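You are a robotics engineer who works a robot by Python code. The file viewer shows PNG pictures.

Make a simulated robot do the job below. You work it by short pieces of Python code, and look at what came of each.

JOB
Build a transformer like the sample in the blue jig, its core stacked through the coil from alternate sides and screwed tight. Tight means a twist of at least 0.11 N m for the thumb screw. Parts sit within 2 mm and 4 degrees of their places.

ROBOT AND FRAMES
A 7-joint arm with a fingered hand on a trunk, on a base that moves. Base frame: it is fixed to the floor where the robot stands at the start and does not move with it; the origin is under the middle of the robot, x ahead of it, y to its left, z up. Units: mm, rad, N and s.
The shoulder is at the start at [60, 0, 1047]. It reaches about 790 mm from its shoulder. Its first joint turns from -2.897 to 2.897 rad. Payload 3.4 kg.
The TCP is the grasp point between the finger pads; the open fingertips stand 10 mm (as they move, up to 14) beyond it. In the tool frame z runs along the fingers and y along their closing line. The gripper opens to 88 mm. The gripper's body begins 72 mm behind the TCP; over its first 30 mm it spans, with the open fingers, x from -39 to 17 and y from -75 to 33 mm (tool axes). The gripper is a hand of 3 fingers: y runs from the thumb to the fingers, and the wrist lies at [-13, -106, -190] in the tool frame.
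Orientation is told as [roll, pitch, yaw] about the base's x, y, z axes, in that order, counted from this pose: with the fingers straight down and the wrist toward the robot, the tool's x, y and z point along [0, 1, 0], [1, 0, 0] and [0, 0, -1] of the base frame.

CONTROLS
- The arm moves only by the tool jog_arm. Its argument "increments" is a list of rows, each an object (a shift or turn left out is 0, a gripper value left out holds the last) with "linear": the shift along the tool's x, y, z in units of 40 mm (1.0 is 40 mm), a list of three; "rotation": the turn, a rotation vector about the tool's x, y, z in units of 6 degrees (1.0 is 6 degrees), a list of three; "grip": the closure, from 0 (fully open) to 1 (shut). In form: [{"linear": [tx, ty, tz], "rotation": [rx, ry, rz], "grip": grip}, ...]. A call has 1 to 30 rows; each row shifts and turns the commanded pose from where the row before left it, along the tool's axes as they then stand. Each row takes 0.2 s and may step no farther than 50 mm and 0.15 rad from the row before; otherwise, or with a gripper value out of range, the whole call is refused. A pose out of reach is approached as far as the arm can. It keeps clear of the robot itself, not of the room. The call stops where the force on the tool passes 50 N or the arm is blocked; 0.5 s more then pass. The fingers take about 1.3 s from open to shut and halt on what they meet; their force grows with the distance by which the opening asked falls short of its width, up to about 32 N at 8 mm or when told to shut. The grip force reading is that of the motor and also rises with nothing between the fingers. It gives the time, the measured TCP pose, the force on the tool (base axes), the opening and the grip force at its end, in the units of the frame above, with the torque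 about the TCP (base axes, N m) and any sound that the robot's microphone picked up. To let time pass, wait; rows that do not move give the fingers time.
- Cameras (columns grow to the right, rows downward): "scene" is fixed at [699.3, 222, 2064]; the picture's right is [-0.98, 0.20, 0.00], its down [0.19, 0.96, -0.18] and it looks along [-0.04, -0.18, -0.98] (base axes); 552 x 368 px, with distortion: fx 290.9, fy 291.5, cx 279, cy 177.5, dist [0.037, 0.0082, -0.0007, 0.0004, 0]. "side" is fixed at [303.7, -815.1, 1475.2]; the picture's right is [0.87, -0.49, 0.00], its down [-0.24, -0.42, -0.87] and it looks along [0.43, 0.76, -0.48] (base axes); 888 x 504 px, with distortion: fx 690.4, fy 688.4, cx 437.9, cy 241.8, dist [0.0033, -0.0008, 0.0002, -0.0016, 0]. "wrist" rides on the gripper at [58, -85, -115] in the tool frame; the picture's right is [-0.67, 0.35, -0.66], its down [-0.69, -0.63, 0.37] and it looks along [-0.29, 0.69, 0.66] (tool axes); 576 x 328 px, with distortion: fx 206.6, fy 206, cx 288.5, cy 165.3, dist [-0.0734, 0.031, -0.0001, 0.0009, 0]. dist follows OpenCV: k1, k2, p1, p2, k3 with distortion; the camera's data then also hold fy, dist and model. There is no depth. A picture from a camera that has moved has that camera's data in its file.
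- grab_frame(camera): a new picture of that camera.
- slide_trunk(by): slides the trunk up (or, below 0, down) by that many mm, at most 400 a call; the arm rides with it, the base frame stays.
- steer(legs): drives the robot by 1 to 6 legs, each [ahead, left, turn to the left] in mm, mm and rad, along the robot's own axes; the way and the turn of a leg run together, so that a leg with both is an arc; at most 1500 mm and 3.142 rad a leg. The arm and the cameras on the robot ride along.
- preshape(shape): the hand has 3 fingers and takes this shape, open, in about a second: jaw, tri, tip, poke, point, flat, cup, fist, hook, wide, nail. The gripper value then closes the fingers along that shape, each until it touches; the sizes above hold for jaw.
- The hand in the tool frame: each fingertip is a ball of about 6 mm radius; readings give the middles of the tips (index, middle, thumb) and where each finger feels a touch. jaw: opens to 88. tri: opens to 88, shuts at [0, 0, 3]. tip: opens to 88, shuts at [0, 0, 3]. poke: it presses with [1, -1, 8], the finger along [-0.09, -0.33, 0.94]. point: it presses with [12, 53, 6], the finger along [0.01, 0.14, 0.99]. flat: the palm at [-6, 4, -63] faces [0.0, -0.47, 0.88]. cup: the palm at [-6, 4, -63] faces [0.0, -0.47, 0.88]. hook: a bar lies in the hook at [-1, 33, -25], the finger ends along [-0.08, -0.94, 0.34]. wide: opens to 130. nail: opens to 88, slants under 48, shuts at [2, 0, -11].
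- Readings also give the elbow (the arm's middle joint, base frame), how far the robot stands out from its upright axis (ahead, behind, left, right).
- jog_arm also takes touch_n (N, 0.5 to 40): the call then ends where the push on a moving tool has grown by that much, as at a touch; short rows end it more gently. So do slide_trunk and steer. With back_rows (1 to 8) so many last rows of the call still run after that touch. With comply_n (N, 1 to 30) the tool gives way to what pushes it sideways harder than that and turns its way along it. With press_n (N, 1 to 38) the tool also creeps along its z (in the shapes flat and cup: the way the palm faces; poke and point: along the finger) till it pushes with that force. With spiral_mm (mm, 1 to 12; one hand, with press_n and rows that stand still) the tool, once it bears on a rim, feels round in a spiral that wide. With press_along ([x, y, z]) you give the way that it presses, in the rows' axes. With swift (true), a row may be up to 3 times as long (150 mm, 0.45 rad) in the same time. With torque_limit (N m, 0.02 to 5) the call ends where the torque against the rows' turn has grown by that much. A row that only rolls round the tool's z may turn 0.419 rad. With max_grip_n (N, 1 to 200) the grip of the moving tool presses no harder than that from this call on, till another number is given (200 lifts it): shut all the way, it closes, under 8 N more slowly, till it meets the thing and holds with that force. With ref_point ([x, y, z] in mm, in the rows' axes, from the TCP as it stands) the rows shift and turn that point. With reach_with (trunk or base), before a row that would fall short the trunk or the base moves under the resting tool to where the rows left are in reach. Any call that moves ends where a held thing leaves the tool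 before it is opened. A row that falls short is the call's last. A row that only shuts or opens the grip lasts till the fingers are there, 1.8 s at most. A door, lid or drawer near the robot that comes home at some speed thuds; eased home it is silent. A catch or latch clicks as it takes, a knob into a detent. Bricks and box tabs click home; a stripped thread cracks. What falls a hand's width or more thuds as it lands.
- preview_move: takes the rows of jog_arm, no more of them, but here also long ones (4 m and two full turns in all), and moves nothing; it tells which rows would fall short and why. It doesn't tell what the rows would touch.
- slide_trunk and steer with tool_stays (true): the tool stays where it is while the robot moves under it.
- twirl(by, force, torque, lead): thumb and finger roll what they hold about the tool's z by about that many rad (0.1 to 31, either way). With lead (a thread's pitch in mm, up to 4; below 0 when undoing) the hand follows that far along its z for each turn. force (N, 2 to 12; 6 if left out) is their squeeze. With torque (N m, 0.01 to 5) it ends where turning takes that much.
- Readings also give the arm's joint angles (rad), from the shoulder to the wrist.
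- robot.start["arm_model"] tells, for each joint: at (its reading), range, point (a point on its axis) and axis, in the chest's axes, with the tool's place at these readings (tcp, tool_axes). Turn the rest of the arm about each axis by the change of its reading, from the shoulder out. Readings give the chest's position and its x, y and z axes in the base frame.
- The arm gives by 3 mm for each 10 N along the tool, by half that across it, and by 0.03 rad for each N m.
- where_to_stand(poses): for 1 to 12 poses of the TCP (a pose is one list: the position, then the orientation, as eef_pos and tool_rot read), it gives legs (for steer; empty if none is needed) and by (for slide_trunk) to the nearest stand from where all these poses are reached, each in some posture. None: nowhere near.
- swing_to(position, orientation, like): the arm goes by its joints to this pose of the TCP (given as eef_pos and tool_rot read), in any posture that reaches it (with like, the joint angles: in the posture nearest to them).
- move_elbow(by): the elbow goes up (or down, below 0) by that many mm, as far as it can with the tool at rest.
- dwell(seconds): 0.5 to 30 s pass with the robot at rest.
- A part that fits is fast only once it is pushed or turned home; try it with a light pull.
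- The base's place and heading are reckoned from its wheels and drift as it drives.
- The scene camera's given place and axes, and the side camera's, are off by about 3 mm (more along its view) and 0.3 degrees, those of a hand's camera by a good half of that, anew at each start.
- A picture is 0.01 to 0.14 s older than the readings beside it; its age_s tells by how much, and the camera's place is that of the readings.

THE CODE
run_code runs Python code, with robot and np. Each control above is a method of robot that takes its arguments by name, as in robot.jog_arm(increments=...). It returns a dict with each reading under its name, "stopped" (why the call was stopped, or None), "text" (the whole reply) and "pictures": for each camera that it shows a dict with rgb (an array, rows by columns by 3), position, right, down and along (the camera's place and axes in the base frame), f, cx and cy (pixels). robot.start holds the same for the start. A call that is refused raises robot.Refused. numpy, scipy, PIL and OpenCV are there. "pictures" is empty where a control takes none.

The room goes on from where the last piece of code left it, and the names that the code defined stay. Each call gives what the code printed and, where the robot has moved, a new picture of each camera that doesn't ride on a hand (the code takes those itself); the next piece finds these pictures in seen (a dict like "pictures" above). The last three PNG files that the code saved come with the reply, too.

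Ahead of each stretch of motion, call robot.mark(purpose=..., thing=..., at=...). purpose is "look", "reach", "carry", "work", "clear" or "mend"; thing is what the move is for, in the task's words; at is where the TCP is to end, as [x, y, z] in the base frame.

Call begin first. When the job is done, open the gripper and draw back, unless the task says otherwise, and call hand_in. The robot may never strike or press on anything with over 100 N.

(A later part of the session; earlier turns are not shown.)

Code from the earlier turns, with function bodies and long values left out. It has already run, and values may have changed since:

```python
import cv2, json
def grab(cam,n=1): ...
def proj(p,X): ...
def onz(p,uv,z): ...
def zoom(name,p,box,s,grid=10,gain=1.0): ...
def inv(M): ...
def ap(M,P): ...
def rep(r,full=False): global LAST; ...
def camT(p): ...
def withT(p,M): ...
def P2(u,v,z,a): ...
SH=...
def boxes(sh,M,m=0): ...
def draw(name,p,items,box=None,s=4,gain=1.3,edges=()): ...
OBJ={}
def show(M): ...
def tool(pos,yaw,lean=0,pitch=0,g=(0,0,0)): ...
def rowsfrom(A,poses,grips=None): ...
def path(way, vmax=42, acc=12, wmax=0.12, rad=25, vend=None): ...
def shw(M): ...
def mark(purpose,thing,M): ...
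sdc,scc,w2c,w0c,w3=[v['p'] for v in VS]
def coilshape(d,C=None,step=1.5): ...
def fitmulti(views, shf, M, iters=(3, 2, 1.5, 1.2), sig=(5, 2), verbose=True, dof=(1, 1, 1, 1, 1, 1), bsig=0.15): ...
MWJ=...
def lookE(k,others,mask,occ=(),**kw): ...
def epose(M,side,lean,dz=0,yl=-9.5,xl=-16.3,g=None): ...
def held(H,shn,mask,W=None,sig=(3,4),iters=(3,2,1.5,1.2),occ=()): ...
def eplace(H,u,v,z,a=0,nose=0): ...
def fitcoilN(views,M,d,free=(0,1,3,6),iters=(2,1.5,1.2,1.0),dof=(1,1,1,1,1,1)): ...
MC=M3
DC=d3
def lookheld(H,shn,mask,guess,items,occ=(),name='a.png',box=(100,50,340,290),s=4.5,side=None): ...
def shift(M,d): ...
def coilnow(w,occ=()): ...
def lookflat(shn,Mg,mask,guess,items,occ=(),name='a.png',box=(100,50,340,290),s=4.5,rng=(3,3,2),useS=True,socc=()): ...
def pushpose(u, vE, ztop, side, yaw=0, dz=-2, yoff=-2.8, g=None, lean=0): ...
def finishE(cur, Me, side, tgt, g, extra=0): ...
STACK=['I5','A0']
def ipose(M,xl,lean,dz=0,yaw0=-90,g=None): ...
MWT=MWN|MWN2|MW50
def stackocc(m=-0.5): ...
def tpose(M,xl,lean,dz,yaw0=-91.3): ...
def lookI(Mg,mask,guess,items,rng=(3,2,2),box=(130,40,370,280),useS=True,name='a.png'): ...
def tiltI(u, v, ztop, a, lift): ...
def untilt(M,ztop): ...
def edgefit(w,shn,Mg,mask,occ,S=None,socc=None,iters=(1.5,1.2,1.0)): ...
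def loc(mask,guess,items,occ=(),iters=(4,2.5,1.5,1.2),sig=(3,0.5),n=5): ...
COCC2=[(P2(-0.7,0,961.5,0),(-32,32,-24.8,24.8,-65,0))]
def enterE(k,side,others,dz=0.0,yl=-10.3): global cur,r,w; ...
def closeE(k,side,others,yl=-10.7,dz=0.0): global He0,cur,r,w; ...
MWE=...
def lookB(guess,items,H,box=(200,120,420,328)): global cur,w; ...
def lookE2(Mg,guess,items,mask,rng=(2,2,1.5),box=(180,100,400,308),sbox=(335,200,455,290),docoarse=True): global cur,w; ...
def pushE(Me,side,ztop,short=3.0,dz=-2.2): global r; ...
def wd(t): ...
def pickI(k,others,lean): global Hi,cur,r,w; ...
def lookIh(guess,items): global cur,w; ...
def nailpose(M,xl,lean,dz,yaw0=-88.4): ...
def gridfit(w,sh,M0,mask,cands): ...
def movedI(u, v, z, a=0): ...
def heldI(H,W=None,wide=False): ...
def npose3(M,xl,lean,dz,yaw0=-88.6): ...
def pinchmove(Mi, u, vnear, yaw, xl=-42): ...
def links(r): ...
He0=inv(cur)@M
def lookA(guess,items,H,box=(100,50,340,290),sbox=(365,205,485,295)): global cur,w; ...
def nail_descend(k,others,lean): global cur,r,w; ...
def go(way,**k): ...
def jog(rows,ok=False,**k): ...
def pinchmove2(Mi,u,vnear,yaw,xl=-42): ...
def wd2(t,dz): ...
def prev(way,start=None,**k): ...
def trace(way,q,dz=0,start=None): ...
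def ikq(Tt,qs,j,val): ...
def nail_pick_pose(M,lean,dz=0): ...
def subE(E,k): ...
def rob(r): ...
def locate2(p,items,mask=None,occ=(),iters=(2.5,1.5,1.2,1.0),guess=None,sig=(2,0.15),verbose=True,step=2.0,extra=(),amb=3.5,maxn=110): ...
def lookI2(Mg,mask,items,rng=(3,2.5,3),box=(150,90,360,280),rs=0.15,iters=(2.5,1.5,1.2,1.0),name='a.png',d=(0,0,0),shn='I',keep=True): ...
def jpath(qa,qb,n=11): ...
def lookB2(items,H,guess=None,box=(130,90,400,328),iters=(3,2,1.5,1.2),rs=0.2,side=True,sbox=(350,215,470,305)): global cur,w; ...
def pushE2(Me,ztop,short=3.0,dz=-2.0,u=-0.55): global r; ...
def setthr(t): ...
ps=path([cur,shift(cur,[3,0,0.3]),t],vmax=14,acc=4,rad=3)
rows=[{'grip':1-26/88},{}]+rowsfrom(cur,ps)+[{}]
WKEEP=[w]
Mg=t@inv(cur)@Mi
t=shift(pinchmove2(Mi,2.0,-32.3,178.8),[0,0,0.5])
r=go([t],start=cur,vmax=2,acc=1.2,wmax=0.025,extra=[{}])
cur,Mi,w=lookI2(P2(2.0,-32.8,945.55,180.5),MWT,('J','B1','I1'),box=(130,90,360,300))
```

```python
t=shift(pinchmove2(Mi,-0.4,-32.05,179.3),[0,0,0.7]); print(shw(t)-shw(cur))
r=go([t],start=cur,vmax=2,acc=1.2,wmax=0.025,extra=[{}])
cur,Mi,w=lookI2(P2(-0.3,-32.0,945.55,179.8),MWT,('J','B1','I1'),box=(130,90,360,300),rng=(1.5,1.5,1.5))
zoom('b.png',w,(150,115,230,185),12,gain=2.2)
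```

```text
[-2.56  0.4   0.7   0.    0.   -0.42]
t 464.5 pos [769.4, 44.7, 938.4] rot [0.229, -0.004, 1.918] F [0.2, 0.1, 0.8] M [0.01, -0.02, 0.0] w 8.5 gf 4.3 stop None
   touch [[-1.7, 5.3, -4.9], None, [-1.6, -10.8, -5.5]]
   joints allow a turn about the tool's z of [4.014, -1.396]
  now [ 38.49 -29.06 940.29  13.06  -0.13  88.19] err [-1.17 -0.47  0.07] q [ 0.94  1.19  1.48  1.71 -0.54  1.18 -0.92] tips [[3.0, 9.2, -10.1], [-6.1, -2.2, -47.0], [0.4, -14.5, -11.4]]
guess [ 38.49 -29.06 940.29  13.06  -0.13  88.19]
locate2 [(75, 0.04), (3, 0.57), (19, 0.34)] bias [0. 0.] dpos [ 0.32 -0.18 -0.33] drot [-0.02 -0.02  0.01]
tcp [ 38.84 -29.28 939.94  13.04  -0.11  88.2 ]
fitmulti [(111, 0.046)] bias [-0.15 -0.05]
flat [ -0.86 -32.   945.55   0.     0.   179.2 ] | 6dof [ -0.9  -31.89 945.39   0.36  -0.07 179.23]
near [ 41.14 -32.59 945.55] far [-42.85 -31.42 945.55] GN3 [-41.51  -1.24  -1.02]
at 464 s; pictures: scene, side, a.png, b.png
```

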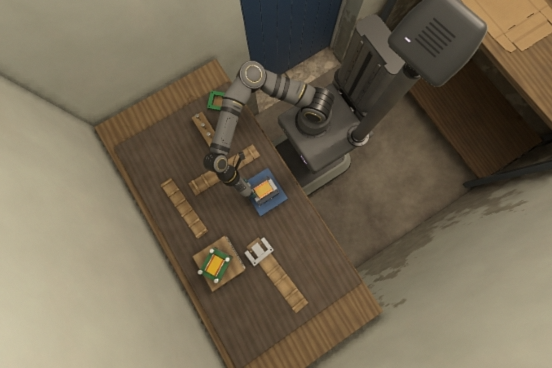

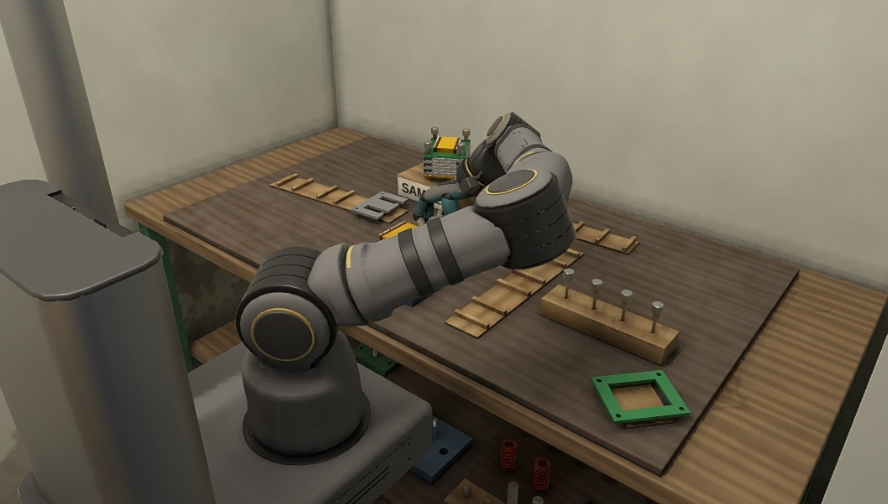

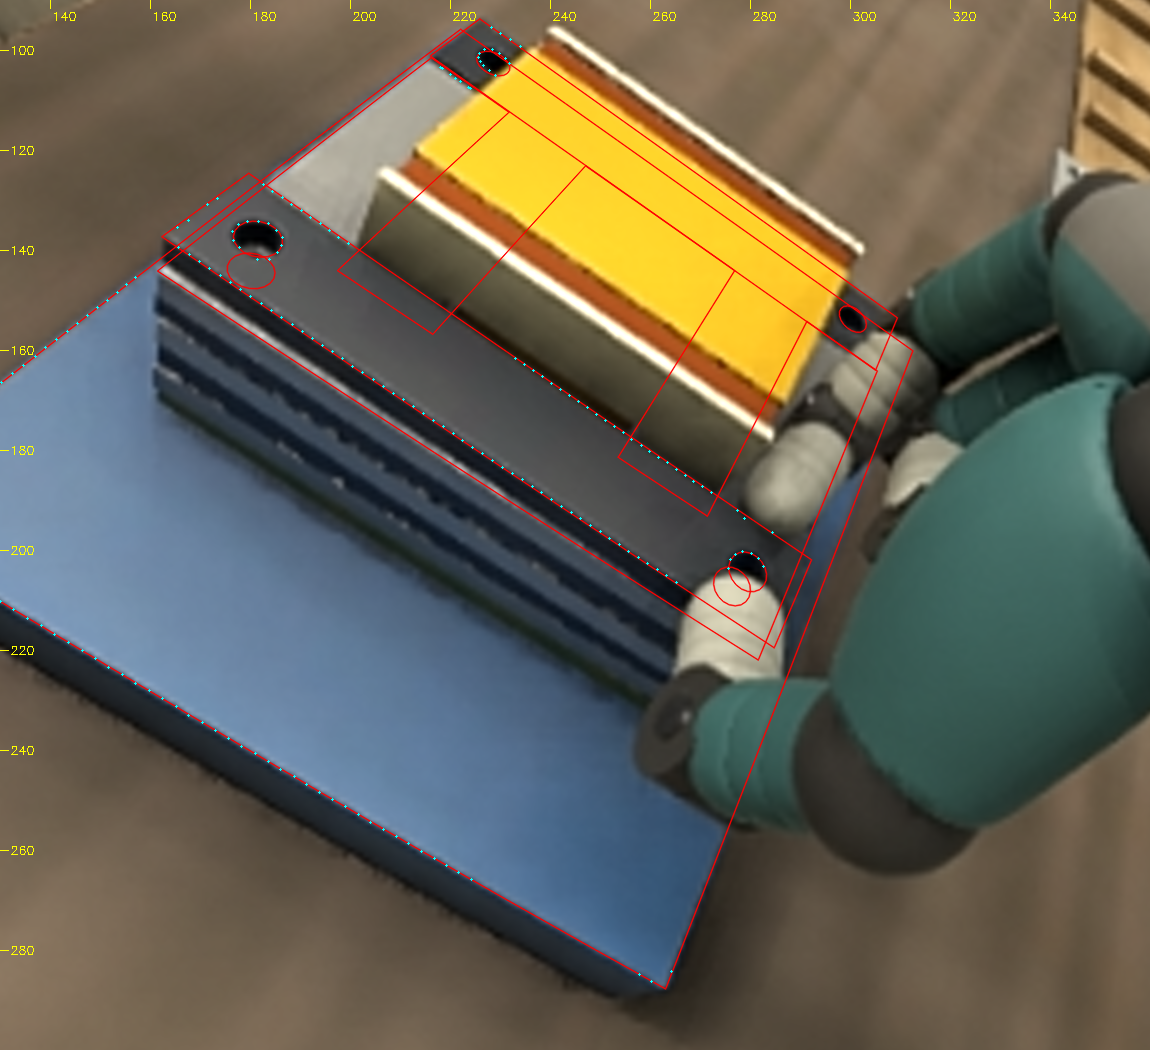

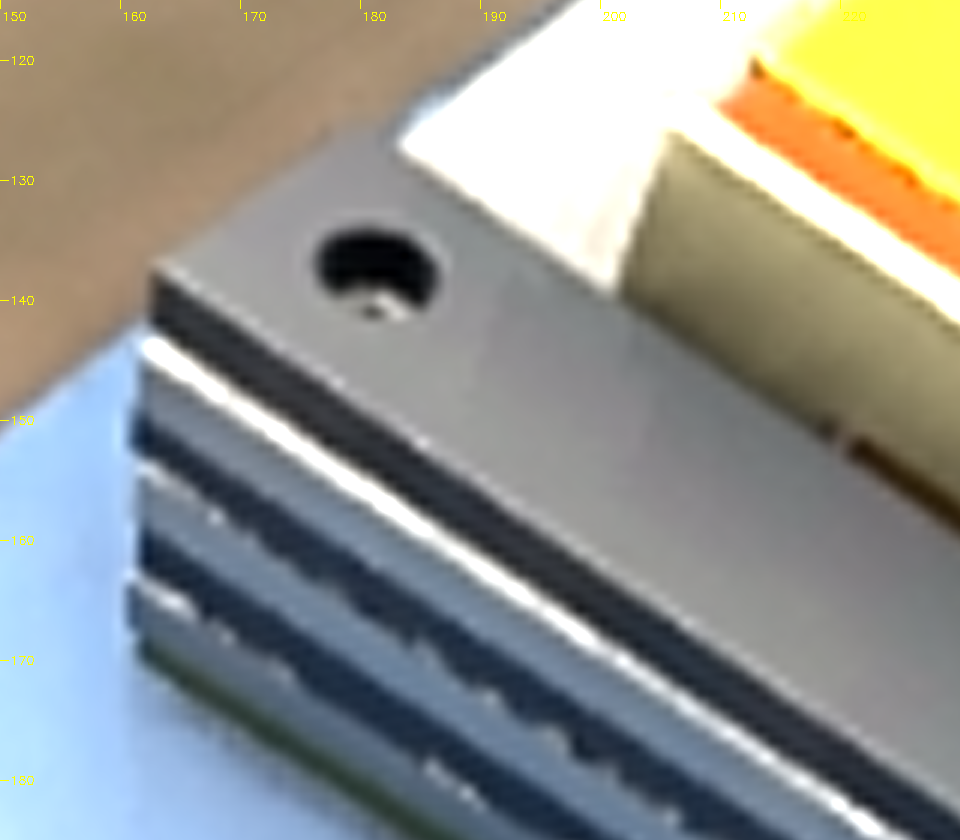

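```python
t0=shift(cur,[0.4,0.2,0.2]); t=shift(cur,[24,0,14]); mark('clear','I plate',t)
ps=path([t0,shift(t0,[4,0,5]),t],vmax=12,acc=4,rad=3)
r=jog(rowsfrom(cur,[t0])+[{},{'grip':1-24/88},{}]+rowsfrom(t0,ps)+[{}],ok=True)
if r['stopped']: print(r['text'])
else:
    cur,Mi,w=lookI2(Mi,MWT,('J','B1','B0'),box=(120,70,360,290),rng=(1.5,1.5,1.5))
    occ=COCC2+boxes(SH['I'],Mi,0.5)
    Mb,E=fitmulti([(w,MWT,occ,1,None)],SH['E'],OBJ['B1'][1],iters=(1.2,1.0),dof=(1,1,0,0,0,1)); print('B1',show(Mb))
    M1,E1=fitmulti([(w,MWT,occ,1,None)],SH['I'],OBJ['I1'][1],iters=(1.6,1.2,1.0),dof=(1,1,0,0,0,1)); print('I1',show(M1))
    draw('b.png',w,[(SH['I'],M1),(SH['E'],Mb)],(170,80,300,210),8,edges=E+E1)
```

```text
t 467.4 pos [793.2, 51.4, 952.2] rot [0.229, -0.006, 1.918] F [-0.1, 0.7, 0.1] M [0.02, 0.0, 0.0] w 24.4 gf 0.1 stop None
   joints allow a turn about the tool's z of [3.665, -1.047]
guess [ 63.84 -29.67 955.36  13.09  -0.16  88.28]
locate2 [(133, 0.06), (44, 0.08), (39, 0.11)] bias [ 0.05 -0.  ] dpos [-0.69  1.19 -0.7 ] drot [-0.01  0.03 -0.12]
tcp [ 63.26 -28.57 954.64  13.12  -0.15  88.16]
fitmulti [(121, 0.054)] bias [-0.11 -0.08]
flat [  -0.5   -31.46  945.55    0.      0.   -179.97] | 6dof [ -0.58 -31.72 945.99  -0.25   0.71 179.6 ]
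near [ 41.5  -31.43 945.55] far [-42.5  -31.48 945.55] GN3 [-65.59  -0.78  13.67]
fitmulti [(121, 0.066)] bias [0.04 0.  ]
B1 [ -0.59  -0.34 939.55   0.     0.    -0.08]
fitmulti [(50, 0.149)] bias [0.01 0.23]
I1 [ -0.95  31.85 939.55   0.     0.    -0.53]
at 467 s; pictures: scene, side, a.png, b.png
```

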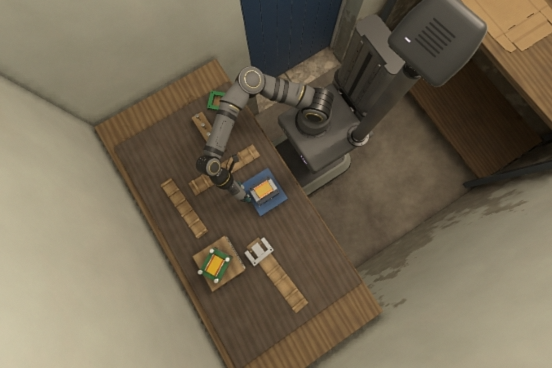

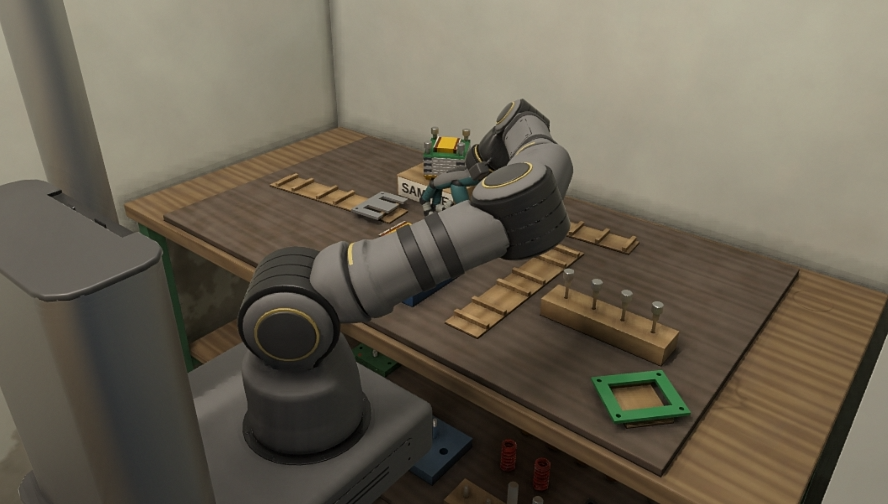

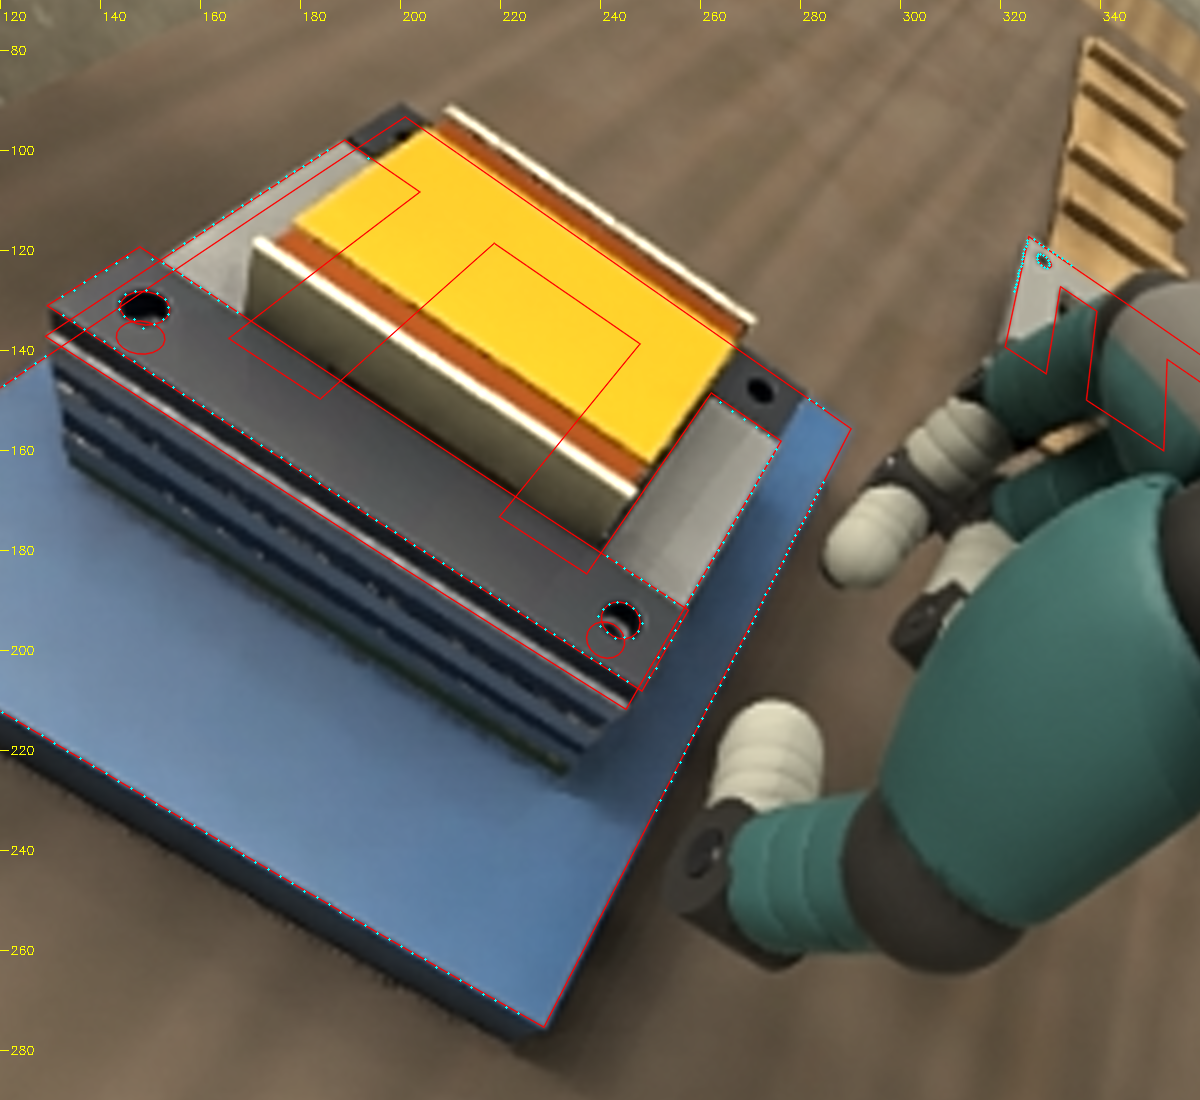

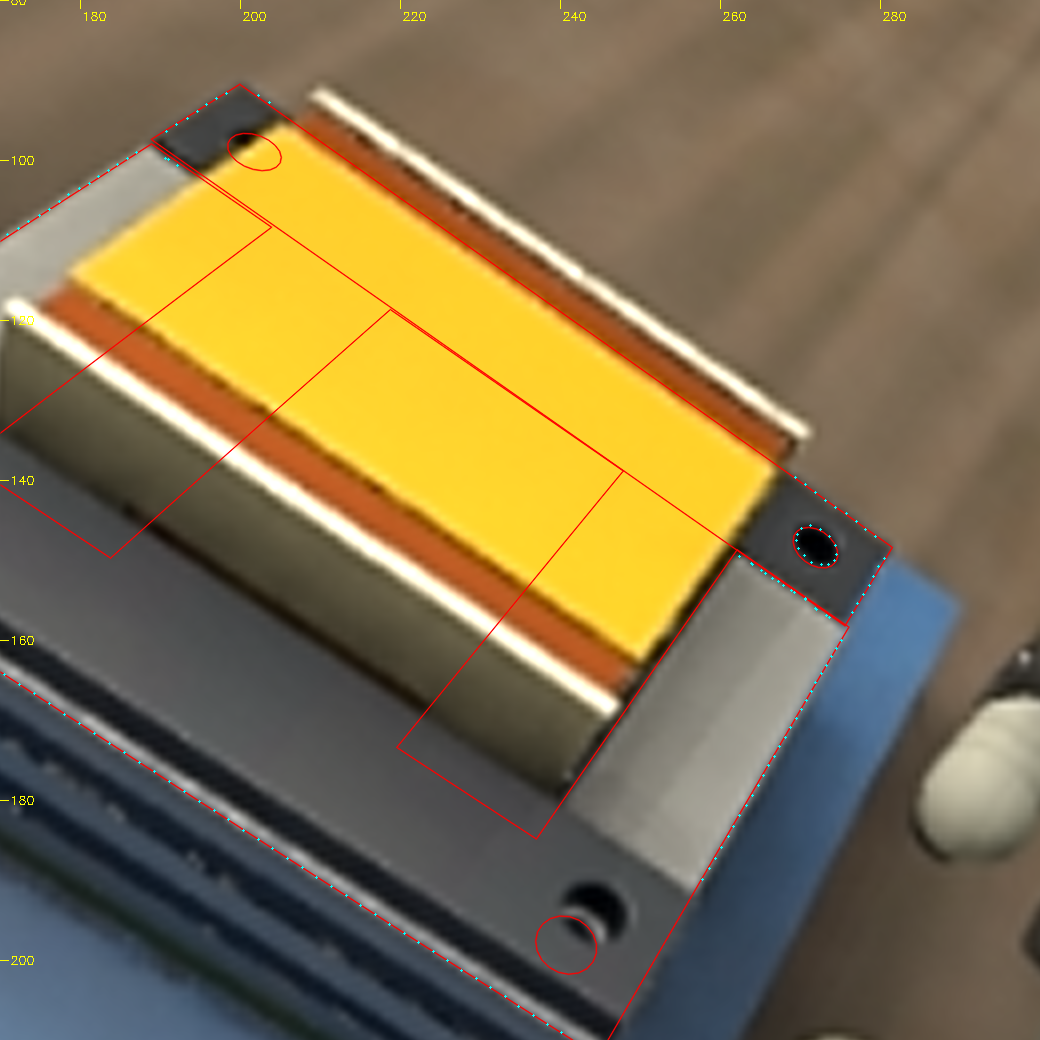

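```python
OBJ['I0']=('I',Mi); STACK.append('I0'); OBJ['B1']=('E',Mb); OBJ['I1']=('I',M1)
wk=WKEEP[0]
def onv(p,px,v):
    a=onz(p,np.array([px],float),900.0)[0] if np.ndim(onz(p,np.array([px],float),900.0))>1 else onz(p,np.array([px],float),900.0); C=p['position']; return C+(a-C)*(v-C[1])/(a[1]-C[1])
for v in (-23.2,-23.5,-23.8):
    print(v,[onv(wk,px,v).round(2) for px in ((178.9,110.3),(197,124.6),(215.8,139.4))])
print(DC,show(MC))
Mc,Ec=fitmulti([(wk,MWT,stackocc(0)+boxes(SH['I'],P2(39.33,-33.5,945.55,179.8),0.5),1,lambda P,N,K,ID:(P[:,2]>-20))],lambda C:coilshape(DC,C),MC,iters=(2,1.2,1),dof=(1,1,1,0,0,1)); print('coil',show(Mc))
draw('a.png',wk,[],(155,60,275,165),10,edges=Ec)
```

```text
-23.2 [array([-16.92, -23.2 , 947.29]), array([ -0.89, -23.2 , 947.11]), array([ 15.83, -23.2 , 946.93])]
-23.5 [array([-16.69, -23.5 , 947.67]), array([ -0.71, -23.5 , 947.49]), array([ 15.96, -23.5 , 947.31])]
-23.8 [array([-16.46, -23.8 , 948.05]), array([ -0.54, -23.8 , 947.87]), array([ 16.08, -23.8 , 947.69])]
[30.42 23.49 64.78 16.21 12.95 50.81 15.89 -0.05  1.89] [ -0.77  -0.41 960.78   0.65  -0.41  -0.07]
fitmulti [(199, 0.169)] bias [-0.22  0.  ]
coil [ -0.14  -0.92 961.85   0.65  -0.41  -0.12]
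at 467 s; pictures: a.png
```

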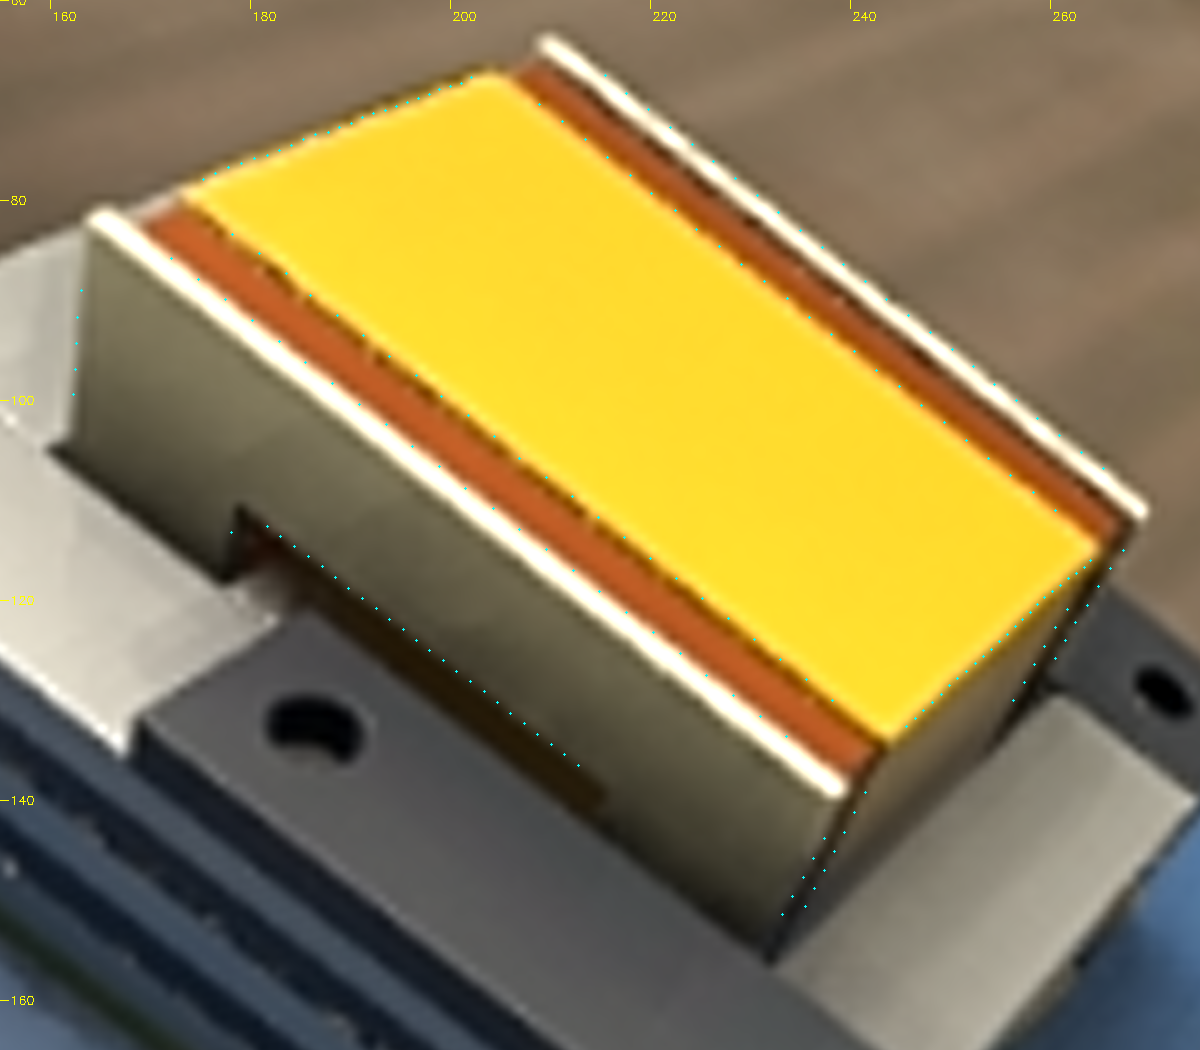

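```python
hv=epose(OBJ['B0'][1],-1,8,24,yl=-10.3,xl=-16.4); mark('reach','E plate',epose(OBJ['B0'][1],-1,8,0,yl=-10.3,xl=-16.4))
way=[tool([88,-8,972],76,9),tool([112,100,962],32,0),shift(hv,[-3,-18,14]),hv]
ps=path([cur]+way,vmax=36,acc=10,vend=5,wmax=0.14); rows=rowsfrom(cur,ps)
pv=robot.preview_move(increments=rows)['text']; print(len(rows),pv)
if pv.startswith('every'):
    r=jog(rows); print(r['joint angles'])
    r=robot.preshape(shape='jaw'); rep(r)
    w,cur=lookE('B0',('J',),MWJ,occ=stackocc(1),box=(120,60,460,328),s=3.4)
```

```text
17 every row is in reach
fingertips at the last pose, as now bent (base frame): [[784.0, 290.0, 932.0], [768.0, 276.0, 963.0], [752.0, 272.0, 933.0]]
t 471.1 pos [769.4, 279.1, 923.3] rot [-0.142, 0.002, 0.478] F [-0.3, 0.0, 0.3] M [0.03, 0.02, 0.0] w 24.4 gf 0.1 stop None
   joints allow a turn about the tool's z of [0.873, -1.745]
[-0.426, 0.775, 0.51, 1.351, -1.133, 0.911, 1.246]
t 472.0 pos [769.3, 279.0, 923.4] rot [-0.14, 0.002, 0.478] F [0.0, 0.1, 0.9] M [0.03, -0.02, 0.0] w 79.5 gf 0.1 stop None
locate n 168 mad 0.097 bias [ 0.04 -0.03] dpos [-0.66 -1.57  1.62] drot [-0.21  0.16 -0.15]
fit n 217 mad 0.103 bias [ 0.04 -0.03] sd [   0.04    0.04 1000.    570.    570.      0.07]
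B0 moved [ 0.01  0.    0.    0.    0.   -0.  ] tcp [124.11 189.53 924.28  -8.24   0.42   5.51]
at 472 s; pictures: scene, side, a.png
```

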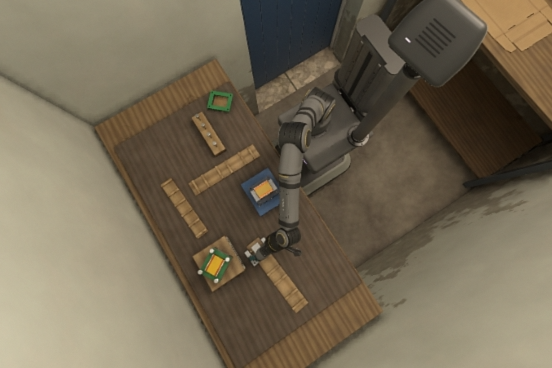

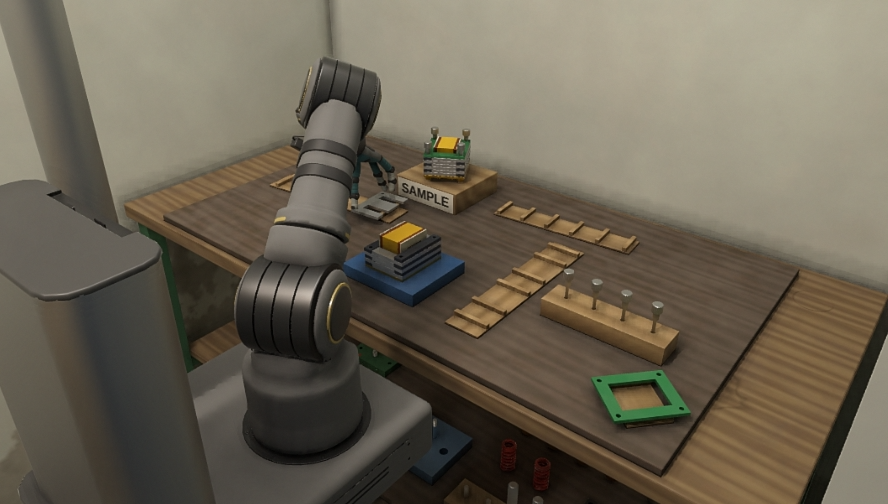

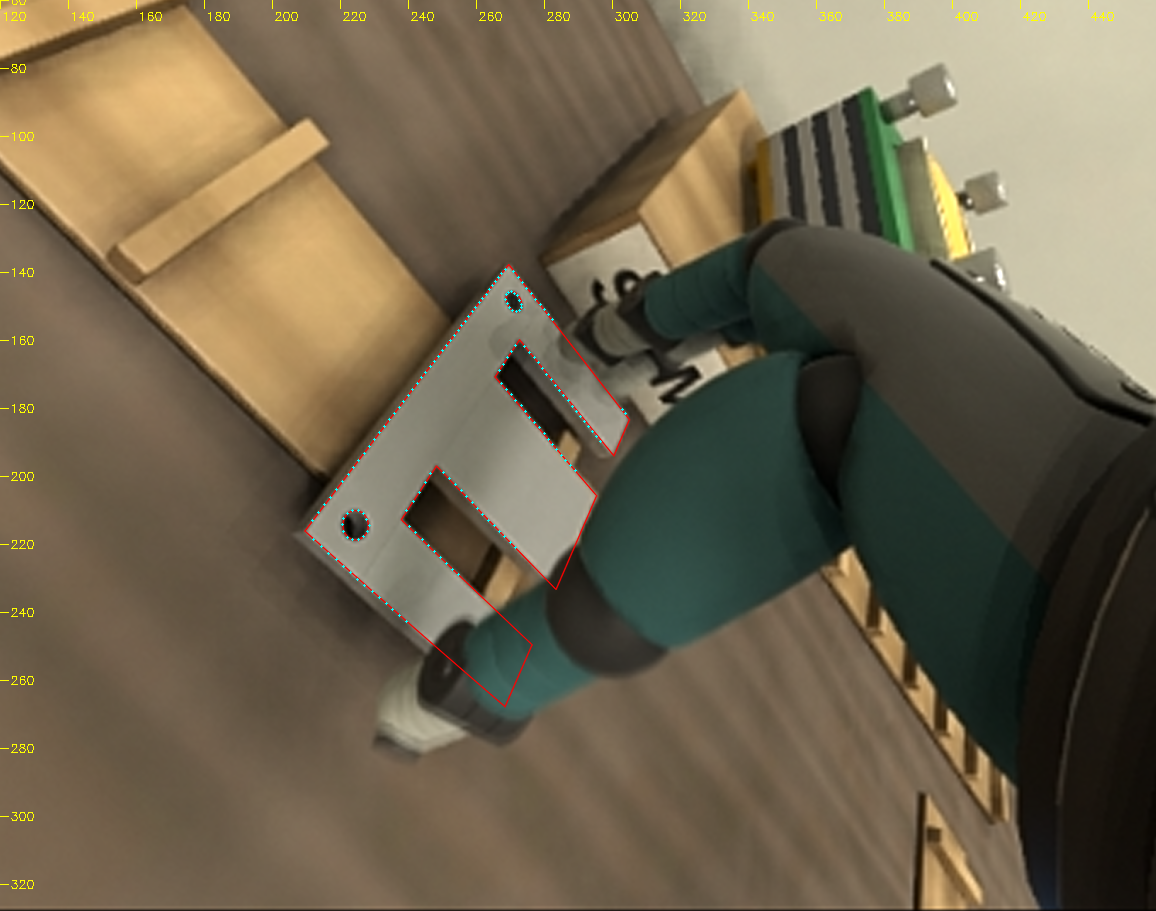

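```python
gp=enterE('B0',-1,(),dz=-0.2)
```

```text
t 475.3 pos [771.2, 280.5, 898.3] rot [-0.132, -0.004, 0.477] F [-0.7, -0.6, 0.9] M [0.01, -0.03, -0.07] w 66.6 gf 0.0 stop None
   touch [None, [-8.8, 49.5, 0.6], None]
   joints allow a turn about the tool's z of [0.873, -1.745]
locate n 116 mad 0.102 bias [0.01 0.02] dpos [ 1.36  0.95 -1.05] drot [-0.38  0.02 -0.06]
fit n 143 mad 0.093 bias [0.   0.02] sd [   0.05    0.04 1000.    570.    570.      0.07]
B0 moved [0. 0. 0. 0. 0. 0.] tcp [125.02 189.21 900.23  -8.01  -0.07   5.47]
tips [[-23.47 -16.66  -3.83]
 [-22.72  -2.93  -2.41]
 [ 57.25 -12.07  -1.84]] centre [16.45 -9.97 -3.23]
at 475 s; pictures: scene, side, a.png
```

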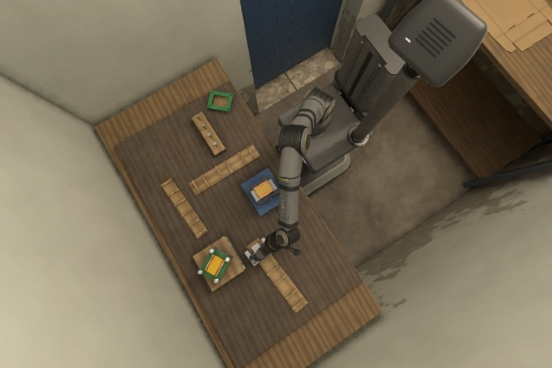

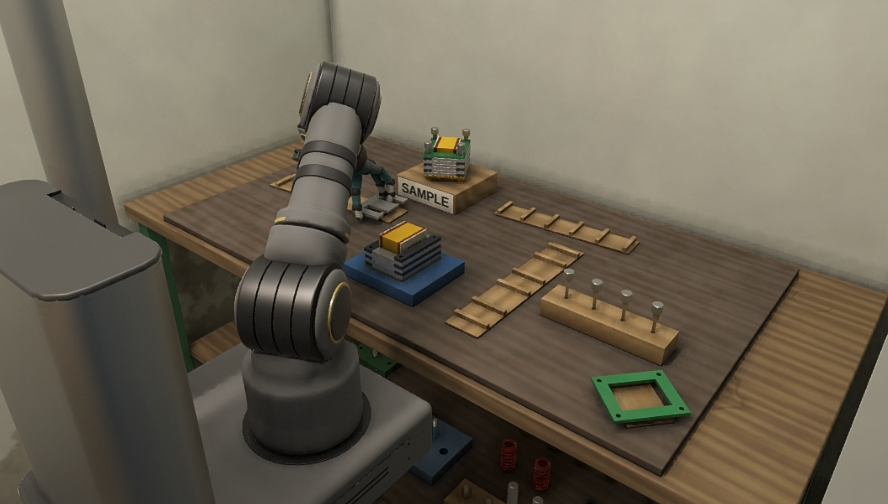

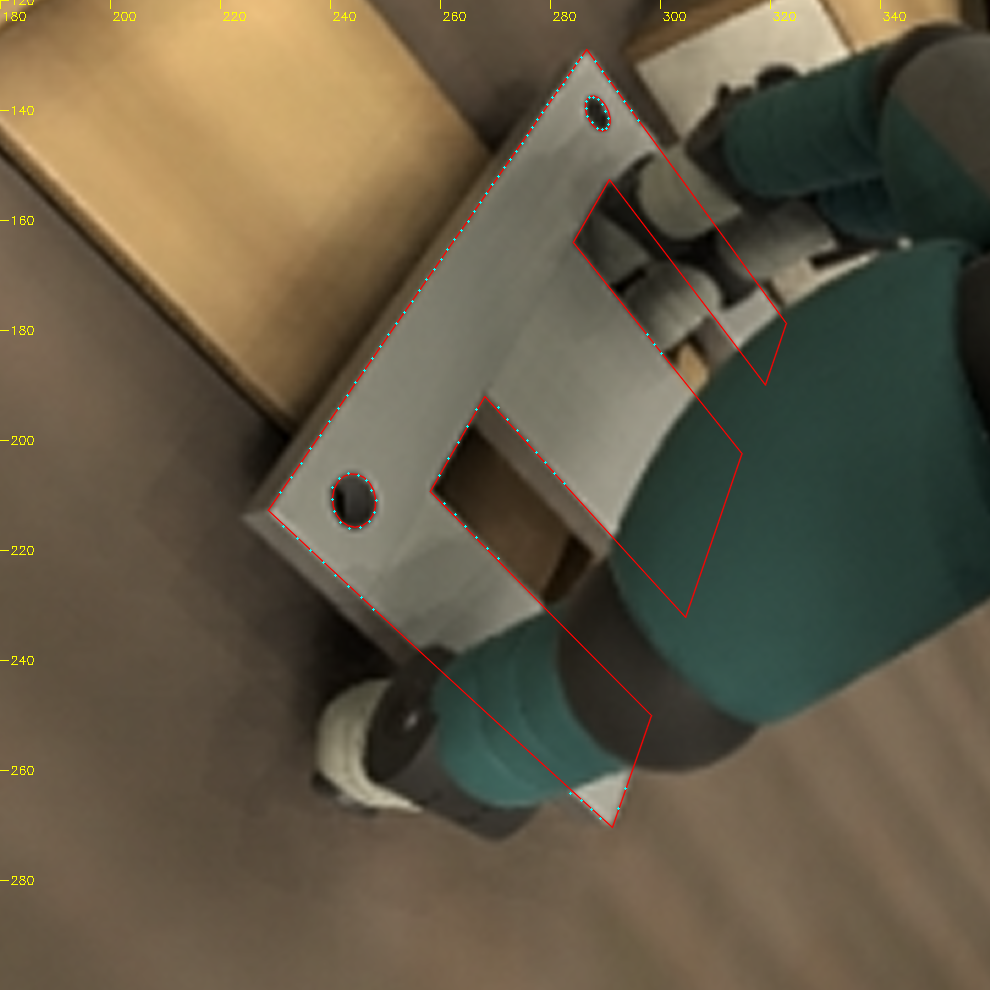

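```python
closeE('B0',-1,(),dz=-0.1)
assert all(x is not None for x in r['touch'])
mark('carry','E plate',eplace(He0,-0.5,35,947.5,180))
t=shift(cur,[-2,-2,23]); r=go([t],start=cur,vmax=10,acc=3,extra=[{}]); cur=t
He,E,W=held(He0,'E',MWE); print(show(cur@He))
way=[eplace(He,*p) for p in [(105,150,940,184,-1),(15,92,952,180.5,-3),(-0.5,59,951,180,-3)]]
ps=path([cur]+way,vmax=26,acc=6,vend=3); rows=rowsfrom(cur,ps)+[{}]
pv=robot.preview_move(increments=rows)['text']; print(len(rows),pv)
if pv.startswith('every'):
    r=jog(rows); print(r['joint angles']); cur=way[-1]
    ITB=('J','B1','I1','I0')
    He=lookB2(ITB,He,iters=(5,3,2,1.5,1.2),rs=0.25,sbox=(325,195,445,285))
```

```text
corr [-0.02  0.73  0.13]
t 477.2 pos [771.3, 280.9, 898.2] rot [-0.134, -0.004, 0.485] F [0.5, 0.5, 0.8] M [0.0, 0.0, -0.01] w 58.9 gf 14.1 stop None
   mean force [0.53, -0.31, 0.57]
   touch [[5.2, 32.3, 3.5], [-9.1, 31.6, 2.7], [0.2, -31.8, 3.4]]
   joints allow a turn about the tool's z of [0.873, -1.745]
locate n 114 mad 0.092 bias [ 0.02 -0.02] dpos [ 0.19 -0.63 -0.06] drot [-0.08  0.06  0.28]
moved [ 0.01 -0.    0.    0.    0.   -0.01]
centre [ 16.05 -10.33  -3.17] touch [array([-16.22, -17.3 ,  -4.68]), array([-15.59,  -3.25,  -1.88]), array([ 47.86, -12.04,  -3.8 ])]
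t 478.9 pos [768.7, 276.2, 920.7] rot [-0.134, -0.004, 0.487] F [-0.1, 0.4, -2.3] M [-0.03, 0.02, 0.01] w 58.9 gf 13.6 stop None
   touch [[5.2, 32.0, 2.6], [-8.9, 32.2, 3.2], [-0.5, -31.8, 3.4]]
   joints allow a turn about the tool's z of [0.873, -1.745]
  now [122.5  185.52 923.73  -7.77  -0.15   5.96] err [-0.88 -2.1   0.45] q [-0.42  0.76  0.5   1.38 -1.13  0.88  1.26] tips [[5.2, 34.7, 3.0], [-8.4, 36.2, 3.2], [0.1, -36.8, 2.5]]
fit n 146 mad 0.108 bias [-0.02 -0.02] sd [0.24 0.17 0.23 0.22 0.19 0.1 ]
in hand [ 0.12 -0.17 -0.44 -0.52  0.01  0.35]
[ 140.43  176.94  923.29   -0.52    0.01 -174.01]
15 every row is in reach
fingertips at the last pose, as now bent (base frame): [[713.0, 135.0, 945.0], [719.0, 122.0, 946.0], [649.0, 104.0, 945.0]]
t 482.1 pos [682.4, 117.9, 948.2] rot [-0.093, -0.004, 0.377] F [0.5, -0.3, -2.8] M [0.01, 0.01, -0.01] w 58.9 gf 14.3 stop None
   touch [[5.0, 32.1, 3.0], [-8.8, 32.1, 3.7], [0.2, -32.1, 2.6]]
   joints allow a turn about the tool's z of [2.793, -0.349]
[-0.291, 0.047, 0.522, 2.238, -0.958, 0.67, 1.496]
guess [-17.24  70.32 951.77  -5.3   -0.09  -0.29]
locate2 [(71, 0.08), (25, 0.08), (4, 0.17), (33, 0.13)] bias [-0.    0.02] dpos [ 0.96 -0.76 -2.91] drot [-0.09 -0.02  0.17]
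tcp [-16.04  69.63 949.    -5.4   -0.11  -0.12] E [ -0.23  57.29 948.35  -3.34   0.03 179.98] slip [ 0.04 -0.06 -0.13 -0.15 -0.17  0.03]
coil [ -0.76   0.26 960.79   0.65  -0.41  -0.07]
at 482 s; pictures: scene, side, a.png, b.png
```

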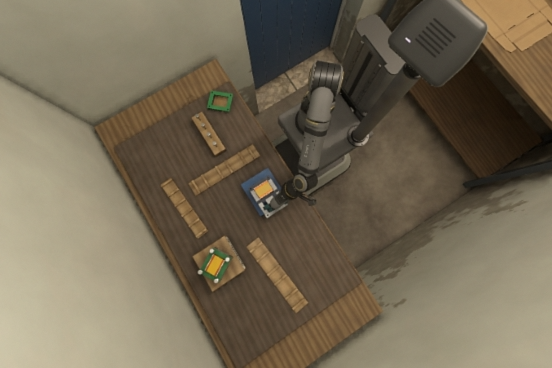

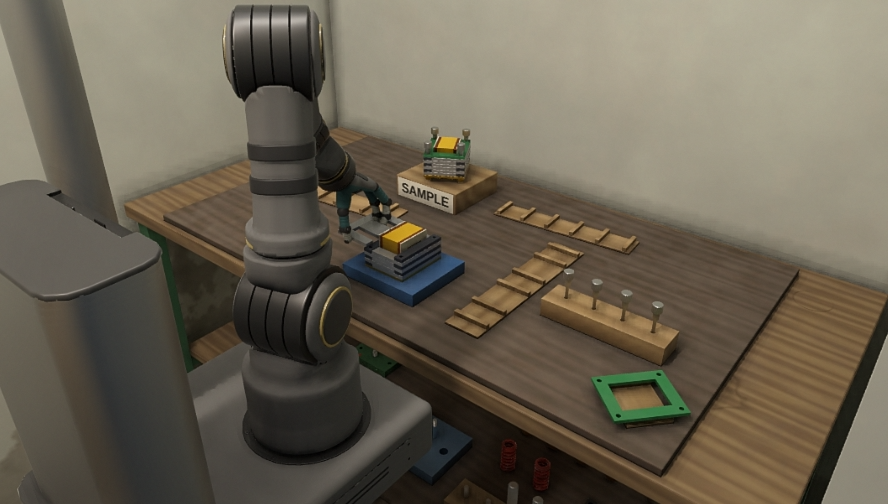

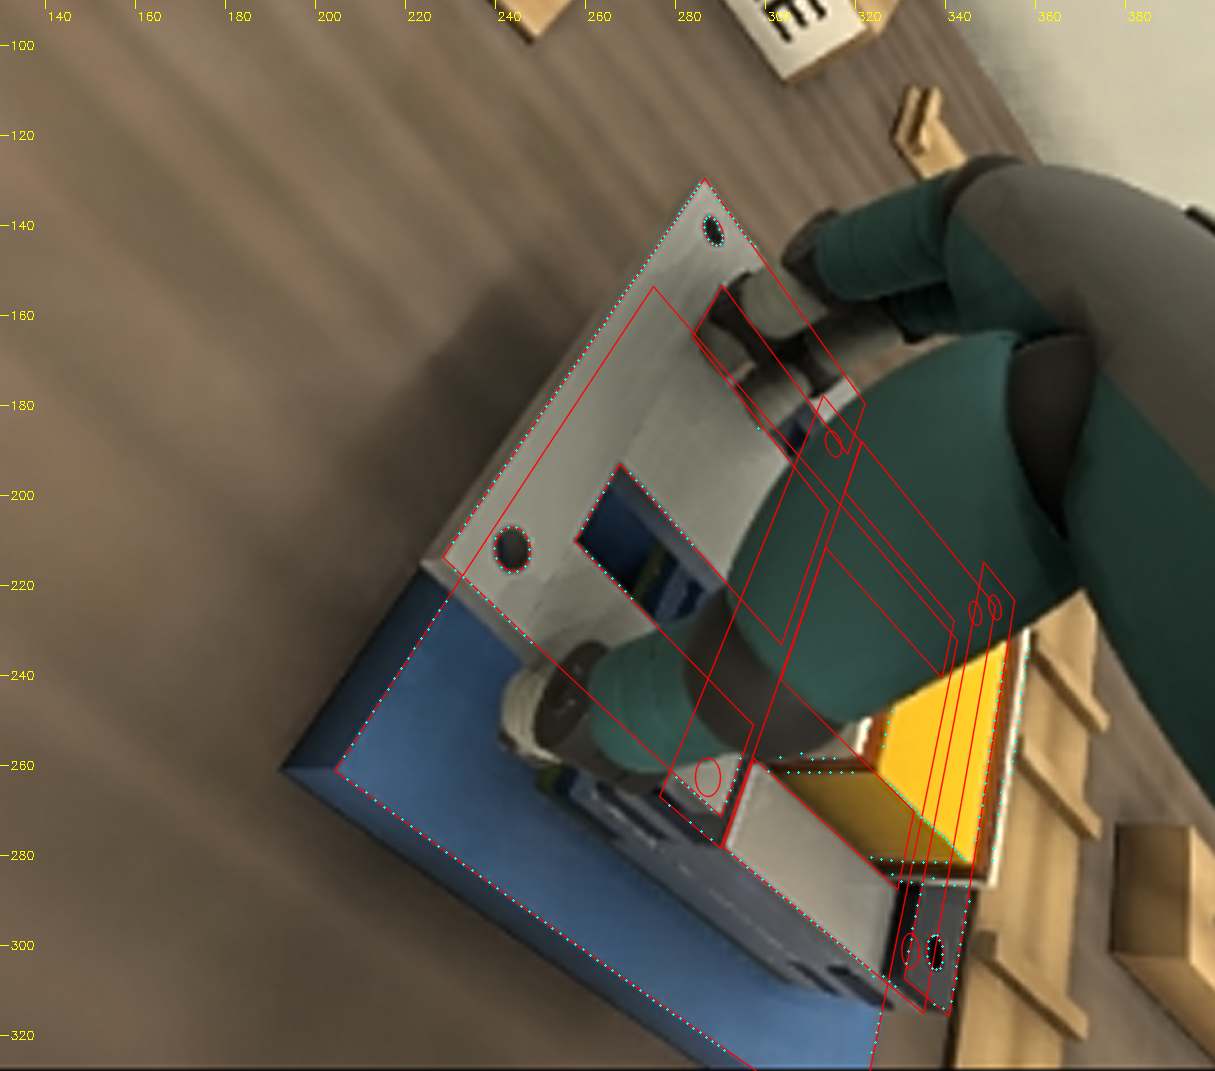

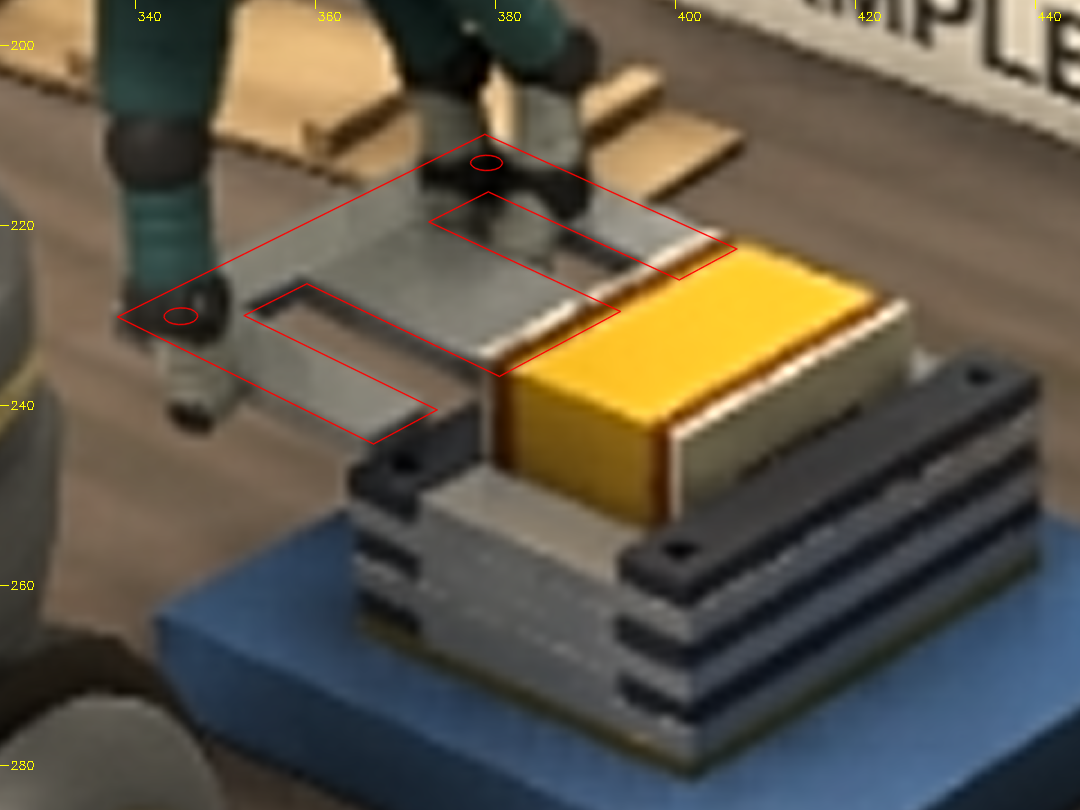

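```python
def sideE(M,occ=COCC2):
    S=withT(grab('side',10),camT(sdc)); MS2=np.zeros((504,888),np.uint8)
    for Pw,rad in ((ap(cur,[0,-37,0]),7.5),(ap(cur,[0,-42,-17]),9),(ap(cur,[5,38,0]),7),(ap(cur,[-9,38,0]),7),(ap(cur,[5,46,-12]),8),(ap(cur,[-9,46,-12]),8)):
        a=proj(S,Pw[None])[0]; cv2.circle(MS2,(int(round(a[0])),int(round(a[1]))),int(rad),1,-1)
    MS2=MS2>0
    M2,E2=fitmulti([(S,MS2,occ,1,None)],SH['E'],M,iters=(1.3,1.0),dof=(0,1,1,0,0,0),sig=(2,1),verbose=False)
    draw('b.png',S,[(SH['E'],M2)],(330,200,430,275),10,edges=E2); print('side (v,z free)',show(M2)); return M2
def tipinfo(M): print('tongue tip',ap(M,np.array([[-16,24,0],[16,24,0]])).round(2).tolist(),'leg tips',ap(M,np.array([[-48,24,-6],[48,24,-6]])).round(2).tolist())
M2=sideE(cur@He); tipinfo(cur@He); tipinfo(M2)
print('tips in plate',ap(inv(He),np.array(r['fingertips'])))
```

```text
side (v,z free) [ -0.23  58.4  949.23  -3.34   0.03 179.98]
tongue tip [[15.76, 33.32, 946.96], [-16.24, 33.34, 946.94]] leg tips [[47.76, 33.66, 940.99], [-48.24, 33.7, 940.94]]
tongue tip [[15.76, 34.44, 947.84], [-16.24, 34.45, 947.82]] leg tips [[47.76, 34.77, 941.87], [-48.24, 34.81, 941.82]]
tips in plate [[-18.9  -16.98  -3.77]
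 [-20.38  -3.51  -1.9 ]
 [ 52.61 -12.13  -2.61]]
at 482 s; pictures: b.png
```

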